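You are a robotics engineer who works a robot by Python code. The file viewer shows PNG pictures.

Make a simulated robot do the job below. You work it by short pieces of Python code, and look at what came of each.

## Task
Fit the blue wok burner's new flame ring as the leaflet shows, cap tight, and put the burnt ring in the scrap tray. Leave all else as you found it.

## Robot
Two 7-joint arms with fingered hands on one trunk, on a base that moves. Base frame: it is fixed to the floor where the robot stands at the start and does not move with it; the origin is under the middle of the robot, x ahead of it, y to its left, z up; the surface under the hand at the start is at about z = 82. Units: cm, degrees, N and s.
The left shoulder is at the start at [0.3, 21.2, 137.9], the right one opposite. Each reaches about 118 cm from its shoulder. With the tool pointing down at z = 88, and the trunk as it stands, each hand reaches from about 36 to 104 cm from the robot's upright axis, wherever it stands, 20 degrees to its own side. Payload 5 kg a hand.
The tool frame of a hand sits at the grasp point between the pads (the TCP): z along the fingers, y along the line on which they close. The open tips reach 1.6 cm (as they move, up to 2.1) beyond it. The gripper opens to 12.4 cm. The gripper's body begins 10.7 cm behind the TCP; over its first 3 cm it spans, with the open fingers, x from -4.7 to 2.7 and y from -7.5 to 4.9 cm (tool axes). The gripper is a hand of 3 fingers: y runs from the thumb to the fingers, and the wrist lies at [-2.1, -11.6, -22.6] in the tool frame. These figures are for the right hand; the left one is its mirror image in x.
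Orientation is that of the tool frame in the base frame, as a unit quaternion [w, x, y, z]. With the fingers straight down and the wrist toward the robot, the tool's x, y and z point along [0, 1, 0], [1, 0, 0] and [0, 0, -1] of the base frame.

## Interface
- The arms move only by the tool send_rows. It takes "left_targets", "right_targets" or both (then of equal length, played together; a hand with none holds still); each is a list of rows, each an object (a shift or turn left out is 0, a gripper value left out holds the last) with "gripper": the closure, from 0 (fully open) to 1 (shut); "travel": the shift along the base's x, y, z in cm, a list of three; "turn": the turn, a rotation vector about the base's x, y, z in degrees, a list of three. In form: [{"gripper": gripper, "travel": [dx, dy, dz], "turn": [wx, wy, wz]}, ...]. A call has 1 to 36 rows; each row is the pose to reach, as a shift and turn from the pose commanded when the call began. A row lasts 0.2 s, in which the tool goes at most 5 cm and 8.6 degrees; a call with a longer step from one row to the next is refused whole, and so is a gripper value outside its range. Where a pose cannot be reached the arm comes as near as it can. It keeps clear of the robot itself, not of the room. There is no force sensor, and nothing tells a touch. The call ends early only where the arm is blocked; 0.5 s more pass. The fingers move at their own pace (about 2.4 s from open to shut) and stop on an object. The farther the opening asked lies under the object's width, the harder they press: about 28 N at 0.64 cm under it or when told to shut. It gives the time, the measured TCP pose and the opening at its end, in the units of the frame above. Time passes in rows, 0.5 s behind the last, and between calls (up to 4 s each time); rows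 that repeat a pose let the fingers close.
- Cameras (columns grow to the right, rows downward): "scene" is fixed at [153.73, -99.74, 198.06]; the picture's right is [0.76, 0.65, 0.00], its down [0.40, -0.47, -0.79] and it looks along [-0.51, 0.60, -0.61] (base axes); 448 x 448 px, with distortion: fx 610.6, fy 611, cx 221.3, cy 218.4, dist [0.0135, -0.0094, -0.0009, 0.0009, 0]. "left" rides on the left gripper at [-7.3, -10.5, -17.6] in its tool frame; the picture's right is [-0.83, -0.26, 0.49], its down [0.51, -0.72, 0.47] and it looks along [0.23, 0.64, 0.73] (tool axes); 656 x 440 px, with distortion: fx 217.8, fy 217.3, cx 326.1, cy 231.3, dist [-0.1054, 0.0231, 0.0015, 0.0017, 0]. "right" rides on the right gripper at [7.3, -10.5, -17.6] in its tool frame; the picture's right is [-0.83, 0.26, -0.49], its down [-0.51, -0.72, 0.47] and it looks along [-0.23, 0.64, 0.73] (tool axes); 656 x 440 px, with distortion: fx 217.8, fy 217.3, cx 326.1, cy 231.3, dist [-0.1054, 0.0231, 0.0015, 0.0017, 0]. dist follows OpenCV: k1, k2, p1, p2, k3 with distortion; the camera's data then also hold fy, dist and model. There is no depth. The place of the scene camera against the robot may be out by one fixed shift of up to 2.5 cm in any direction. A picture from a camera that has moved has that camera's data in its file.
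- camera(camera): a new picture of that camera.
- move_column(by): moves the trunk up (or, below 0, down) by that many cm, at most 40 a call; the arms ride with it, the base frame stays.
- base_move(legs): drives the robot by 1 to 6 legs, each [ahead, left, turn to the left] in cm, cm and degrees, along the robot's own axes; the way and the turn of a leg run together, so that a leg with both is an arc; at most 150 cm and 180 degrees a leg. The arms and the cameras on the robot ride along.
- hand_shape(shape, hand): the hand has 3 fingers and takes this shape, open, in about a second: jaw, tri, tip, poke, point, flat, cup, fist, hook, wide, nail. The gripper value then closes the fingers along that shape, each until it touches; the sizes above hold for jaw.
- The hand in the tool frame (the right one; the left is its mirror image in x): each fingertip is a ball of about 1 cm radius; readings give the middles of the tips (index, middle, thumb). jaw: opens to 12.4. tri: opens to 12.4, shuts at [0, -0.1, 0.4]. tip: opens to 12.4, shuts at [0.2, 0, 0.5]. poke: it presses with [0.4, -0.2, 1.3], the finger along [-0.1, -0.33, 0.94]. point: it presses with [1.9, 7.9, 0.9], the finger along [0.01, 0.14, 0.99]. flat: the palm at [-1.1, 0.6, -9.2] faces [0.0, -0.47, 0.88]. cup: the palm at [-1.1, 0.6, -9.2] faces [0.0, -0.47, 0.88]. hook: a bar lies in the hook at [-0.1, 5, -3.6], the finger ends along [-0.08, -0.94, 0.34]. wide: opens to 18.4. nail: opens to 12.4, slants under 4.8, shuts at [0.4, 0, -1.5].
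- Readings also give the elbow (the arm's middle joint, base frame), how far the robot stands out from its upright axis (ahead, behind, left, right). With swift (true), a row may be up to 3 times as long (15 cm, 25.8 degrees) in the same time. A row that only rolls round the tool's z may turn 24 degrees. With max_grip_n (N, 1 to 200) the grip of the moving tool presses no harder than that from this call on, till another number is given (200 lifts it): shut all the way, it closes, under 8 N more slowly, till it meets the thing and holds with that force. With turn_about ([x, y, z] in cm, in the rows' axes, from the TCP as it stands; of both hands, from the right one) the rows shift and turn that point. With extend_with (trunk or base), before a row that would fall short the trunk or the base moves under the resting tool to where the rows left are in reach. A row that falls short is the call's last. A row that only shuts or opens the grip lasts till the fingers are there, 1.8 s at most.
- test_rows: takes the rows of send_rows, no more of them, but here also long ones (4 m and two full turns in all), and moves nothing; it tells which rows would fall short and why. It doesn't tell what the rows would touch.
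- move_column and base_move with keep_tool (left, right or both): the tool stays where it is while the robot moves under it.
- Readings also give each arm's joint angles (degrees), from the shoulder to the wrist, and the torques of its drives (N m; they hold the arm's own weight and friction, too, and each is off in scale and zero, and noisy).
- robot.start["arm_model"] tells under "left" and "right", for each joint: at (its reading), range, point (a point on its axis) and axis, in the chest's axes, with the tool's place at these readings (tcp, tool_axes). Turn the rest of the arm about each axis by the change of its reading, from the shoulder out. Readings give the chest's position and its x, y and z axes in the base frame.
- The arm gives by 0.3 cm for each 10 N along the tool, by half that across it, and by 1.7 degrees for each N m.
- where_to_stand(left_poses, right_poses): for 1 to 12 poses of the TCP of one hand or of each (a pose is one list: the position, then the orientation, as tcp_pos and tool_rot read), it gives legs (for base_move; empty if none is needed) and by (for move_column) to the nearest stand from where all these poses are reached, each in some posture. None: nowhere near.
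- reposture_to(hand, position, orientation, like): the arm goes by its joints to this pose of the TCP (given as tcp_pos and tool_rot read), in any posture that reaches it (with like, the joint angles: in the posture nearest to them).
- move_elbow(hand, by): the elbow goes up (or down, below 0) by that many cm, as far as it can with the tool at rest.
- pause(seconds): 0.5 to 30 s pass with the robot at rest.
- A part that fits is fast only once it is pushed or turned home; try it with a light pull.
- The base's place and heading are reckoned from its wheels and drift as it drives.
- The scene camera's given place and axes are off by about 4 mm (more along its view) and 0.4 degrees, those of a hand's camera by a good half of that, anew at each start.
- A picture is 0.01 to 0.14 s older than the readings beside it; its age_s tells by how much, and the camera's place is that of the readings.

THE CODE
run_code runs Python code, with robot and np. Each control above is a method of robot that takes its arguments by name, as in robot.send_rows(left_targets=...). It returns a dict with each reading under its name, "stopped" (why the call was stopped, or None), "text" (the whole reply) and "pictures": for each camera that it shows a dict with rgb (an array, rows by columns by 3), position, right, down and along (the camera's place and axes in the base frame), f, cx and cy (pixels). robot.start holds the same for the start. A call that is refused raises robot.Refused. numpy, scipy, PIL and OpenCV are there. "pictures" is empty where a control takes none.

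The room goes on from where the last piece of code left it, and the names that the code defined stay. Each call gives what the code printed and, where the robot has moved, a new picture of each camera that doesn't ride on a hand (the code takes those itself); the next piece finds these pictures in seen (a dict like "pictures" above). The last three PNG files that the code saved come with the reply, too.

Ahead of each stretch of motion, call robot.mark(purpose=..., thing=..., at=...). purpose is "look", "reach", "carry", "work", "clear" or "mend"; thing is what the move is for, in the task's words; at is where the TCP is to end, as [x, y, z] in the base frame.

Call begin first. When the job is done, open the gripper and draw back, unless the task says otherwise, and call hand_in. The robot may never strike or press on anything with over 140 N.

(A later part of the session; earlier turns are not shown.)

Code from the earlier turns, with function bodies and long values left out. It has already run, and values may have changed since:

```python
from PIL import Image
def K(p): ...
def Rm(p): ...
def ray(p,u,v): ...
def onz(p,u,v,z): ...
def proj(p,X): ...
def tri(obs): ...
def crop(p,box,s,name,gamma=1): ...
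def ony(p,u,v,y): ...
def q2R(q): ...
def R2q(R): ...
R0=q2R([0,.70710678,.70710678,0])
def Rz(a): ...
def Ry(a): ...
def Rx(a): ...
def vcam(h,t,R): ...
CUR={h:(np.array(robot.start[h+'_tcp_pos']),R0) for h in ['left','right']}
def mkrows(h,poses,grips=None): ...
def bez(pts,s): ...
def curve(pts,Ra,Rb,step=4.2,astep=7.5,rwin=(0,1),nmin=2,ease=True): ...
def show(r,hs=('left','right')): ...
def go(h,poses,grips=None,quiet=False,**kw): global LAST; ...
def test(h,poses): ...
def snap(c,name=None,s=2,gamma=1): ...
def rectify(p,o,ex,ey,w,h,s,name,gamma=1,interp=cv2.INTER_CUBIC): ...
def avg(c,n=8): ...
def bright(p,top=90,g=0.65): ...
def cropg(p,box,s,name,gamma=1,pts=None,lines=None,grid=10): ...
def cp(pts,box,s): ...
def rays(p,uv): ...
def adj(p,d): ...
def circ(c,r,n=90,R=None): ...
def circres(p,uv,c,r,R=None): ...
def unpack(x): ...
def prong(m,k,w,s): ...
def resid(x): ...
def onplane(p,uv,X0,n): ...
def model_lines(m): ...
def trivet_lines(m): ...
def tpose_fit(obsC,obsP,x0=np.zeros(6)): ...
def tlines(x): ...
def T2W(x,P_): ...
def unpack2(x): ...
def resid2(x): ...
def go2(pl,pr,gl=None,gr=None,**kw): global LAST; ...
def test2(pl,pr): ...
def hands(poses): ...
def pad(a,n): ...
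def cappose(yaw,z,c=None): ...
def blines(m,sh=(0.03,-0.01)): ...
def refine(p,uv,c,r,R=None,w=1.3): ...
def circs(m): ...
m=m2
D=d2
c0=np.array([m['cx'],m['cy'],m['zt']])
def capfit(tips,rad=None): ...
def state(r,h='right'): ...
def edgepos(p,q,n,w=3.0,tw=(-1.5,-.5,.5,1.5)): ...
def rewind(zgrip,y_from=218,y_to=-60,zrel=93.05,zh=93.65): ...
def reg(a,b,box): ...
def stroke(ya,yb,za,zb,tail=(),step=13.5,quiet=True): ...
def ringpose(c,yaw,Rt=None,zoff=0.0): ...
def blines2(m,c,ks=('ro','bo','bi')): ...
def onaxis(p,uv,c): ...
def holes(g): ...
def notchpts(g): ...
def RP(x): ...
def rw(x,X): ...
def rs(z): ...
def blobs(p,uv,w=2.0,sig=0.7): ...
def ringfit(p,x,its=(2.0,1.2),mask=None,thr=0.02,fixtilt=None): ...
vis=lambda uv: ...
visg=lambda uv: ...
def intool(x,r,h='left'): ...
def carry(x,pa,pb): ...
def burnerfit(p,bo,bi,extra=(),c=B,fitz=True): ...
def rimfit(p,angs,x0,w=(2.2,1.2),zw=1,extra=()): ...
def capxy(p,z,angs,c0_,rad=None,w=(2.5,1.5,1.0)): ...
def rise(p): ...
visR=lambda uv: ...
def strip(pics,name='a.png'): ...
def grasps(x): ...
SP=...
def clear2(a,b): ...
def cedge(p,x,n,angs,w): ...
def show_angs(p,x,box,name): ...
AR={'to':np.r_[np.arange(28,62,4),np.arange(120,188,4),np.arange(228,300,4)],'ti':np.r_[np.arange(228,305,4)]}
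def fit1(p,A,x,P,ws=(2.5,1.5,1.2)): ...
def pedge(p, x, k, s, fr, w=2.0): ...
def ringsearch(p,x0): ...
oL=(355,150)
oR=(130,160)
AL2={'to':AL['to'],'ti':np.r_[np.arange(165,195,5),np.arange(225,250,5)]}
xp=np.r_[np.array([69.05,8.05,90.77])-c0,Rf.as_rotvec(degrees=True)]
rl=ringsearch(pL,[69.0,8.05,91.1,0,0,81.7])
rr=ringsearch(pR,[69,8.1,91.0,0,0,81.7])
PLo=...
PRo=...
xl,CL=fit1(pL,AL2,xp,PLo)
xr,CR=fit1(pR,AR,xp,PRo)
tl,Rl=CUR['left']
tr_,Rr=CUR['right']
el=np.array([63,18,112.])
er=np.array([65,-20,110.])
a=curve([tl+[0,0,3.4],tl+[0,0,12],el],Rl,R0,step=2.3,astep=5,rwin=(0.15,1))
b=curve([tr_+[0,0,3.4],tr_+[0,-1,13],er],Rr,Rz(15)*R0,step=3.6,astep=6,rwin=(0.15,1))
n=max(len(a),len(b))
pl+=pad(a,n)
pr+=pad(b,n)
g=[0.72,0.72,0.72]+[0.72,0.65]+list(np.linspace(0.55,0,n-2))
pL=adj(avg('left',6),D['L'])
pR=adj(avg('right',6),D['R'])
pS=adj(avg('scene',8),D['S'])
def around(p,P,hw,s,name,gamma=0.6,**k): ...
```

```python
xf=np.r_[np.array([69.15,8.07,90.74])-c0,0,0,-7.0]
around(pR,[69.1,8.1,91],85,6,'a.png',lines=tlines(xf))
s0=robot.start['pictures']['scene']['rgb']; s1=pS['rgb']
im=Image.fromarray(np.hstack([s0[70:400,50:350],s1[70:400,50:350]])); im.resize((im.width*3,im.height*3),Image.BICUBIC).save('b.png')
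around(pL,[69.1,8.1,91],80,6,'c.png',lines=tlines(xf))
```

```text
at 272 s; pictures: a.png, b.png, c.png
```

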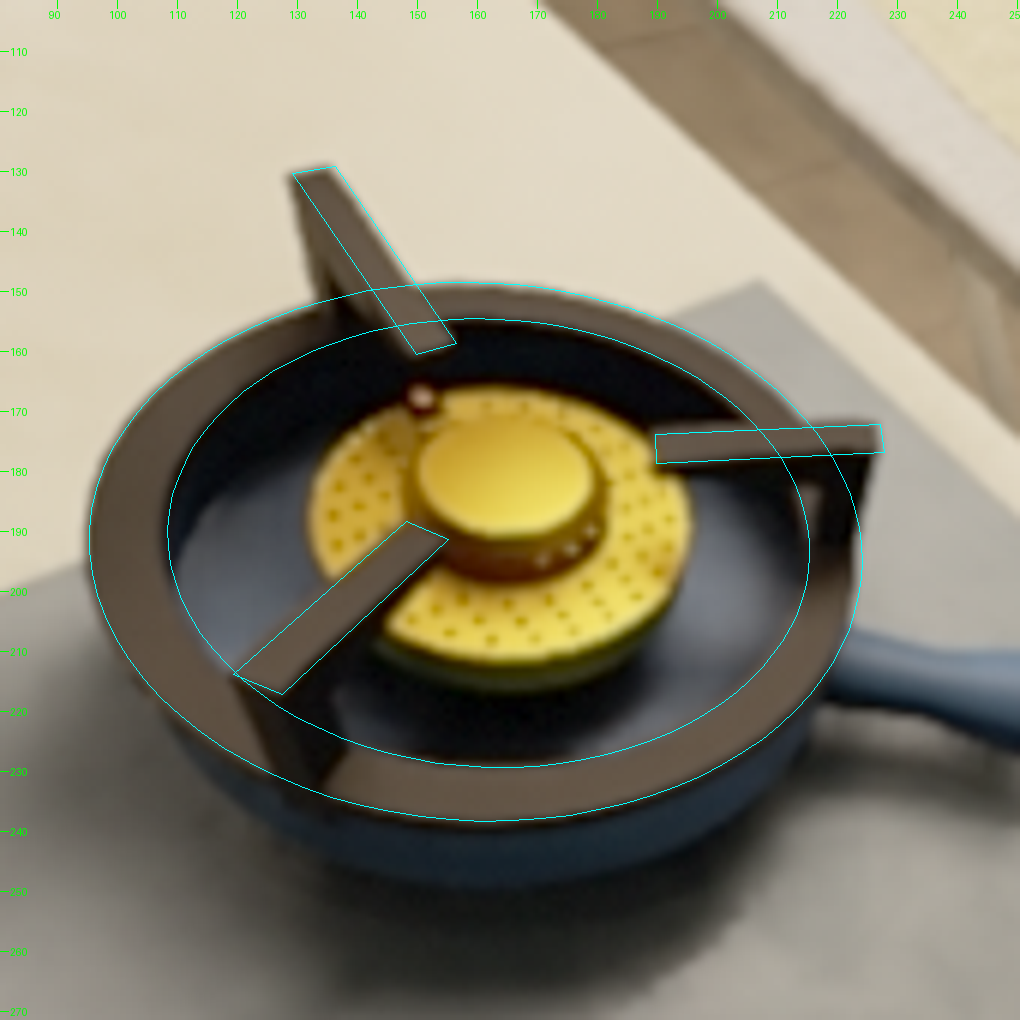

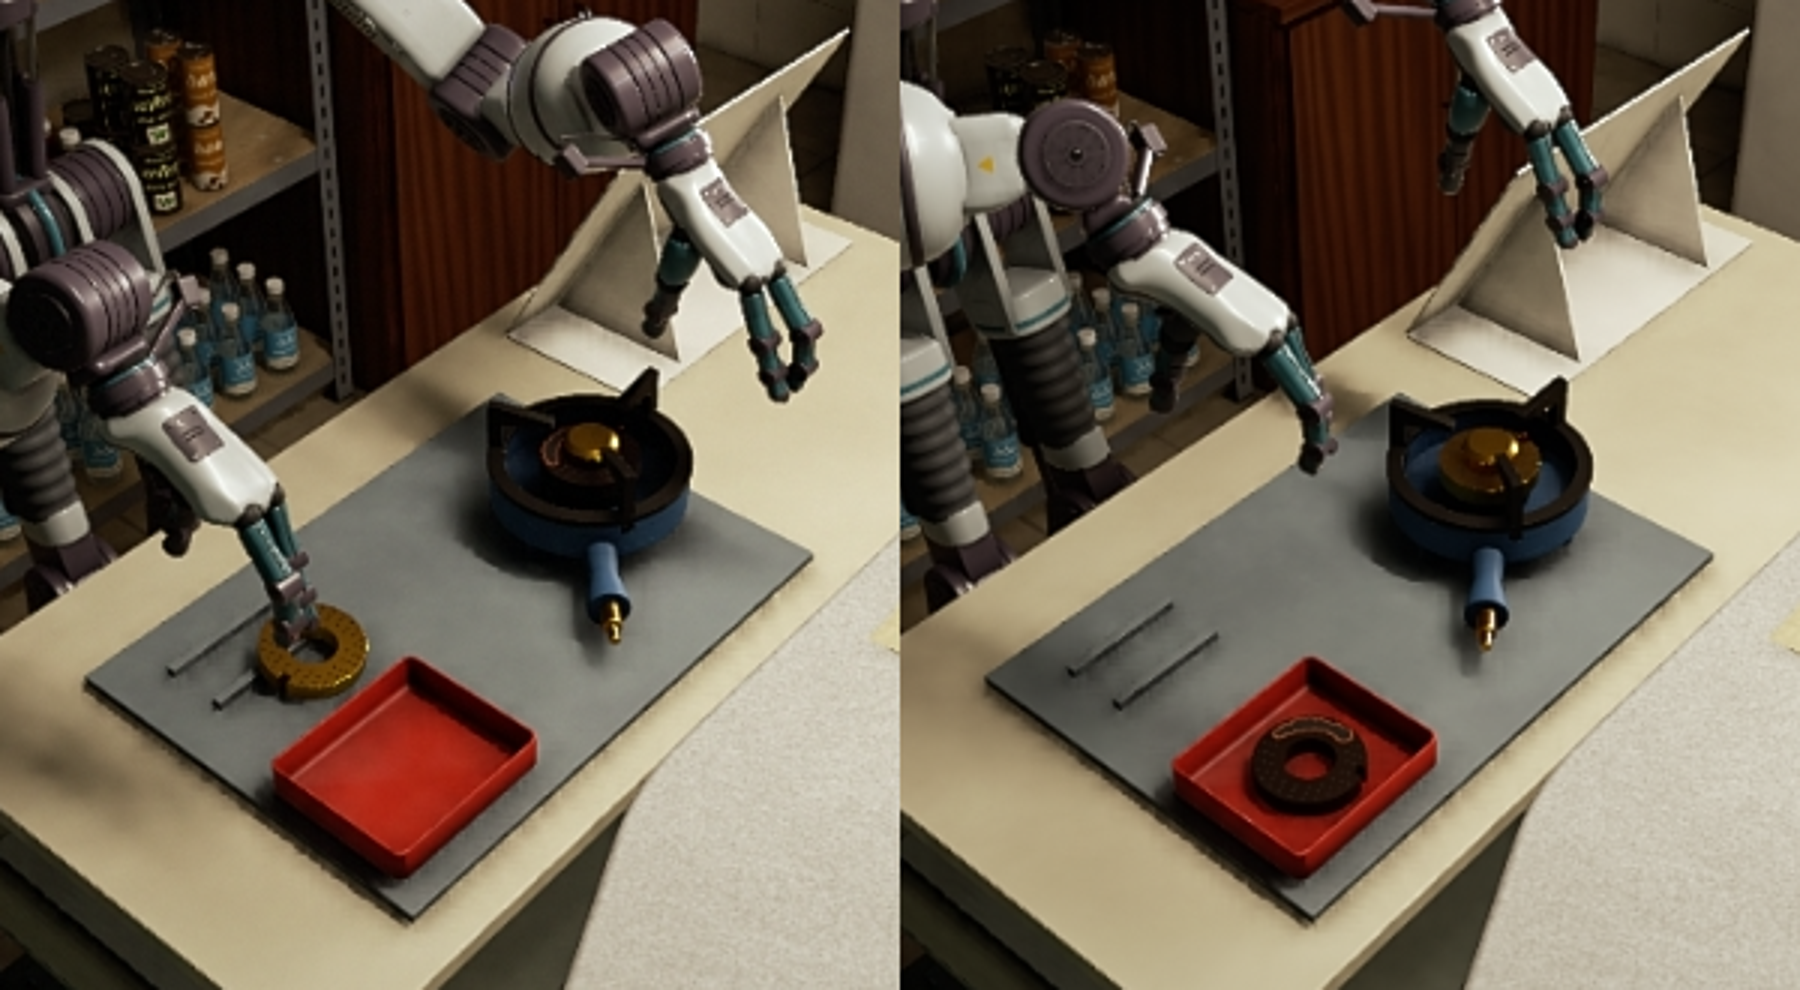

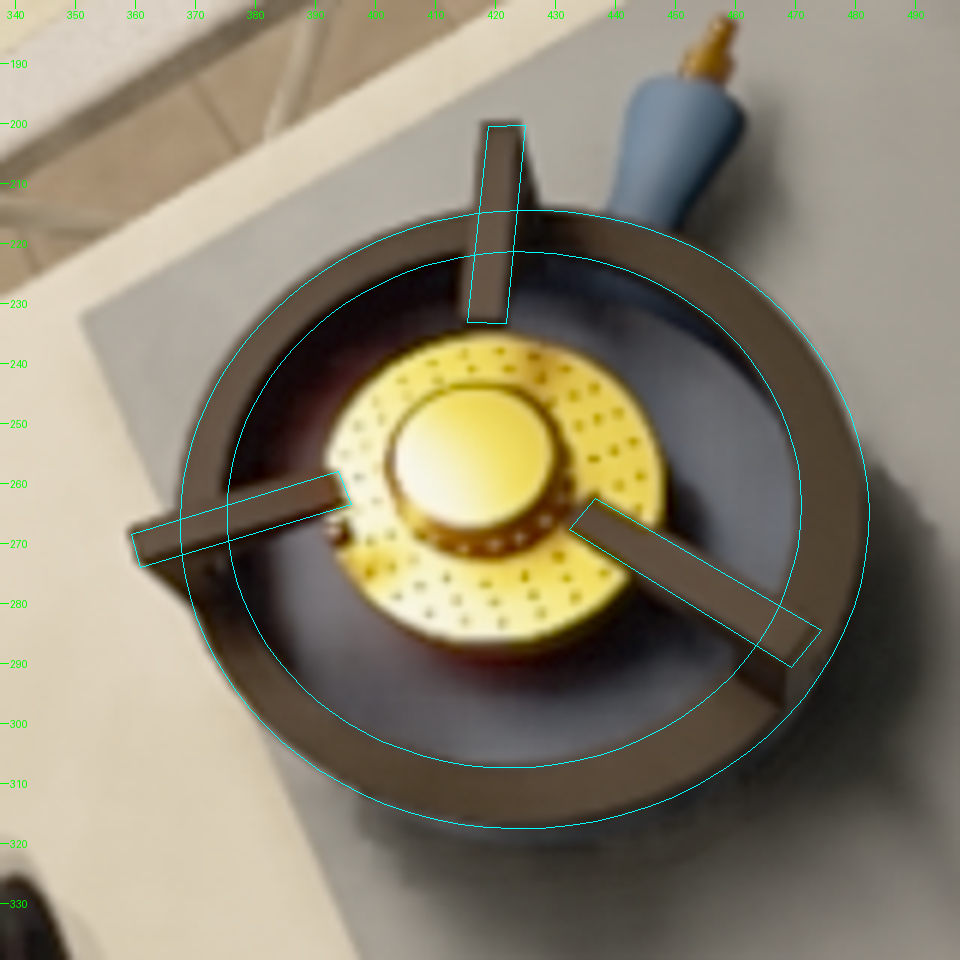

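Request:
hand_in()

```text
Handed in.
```

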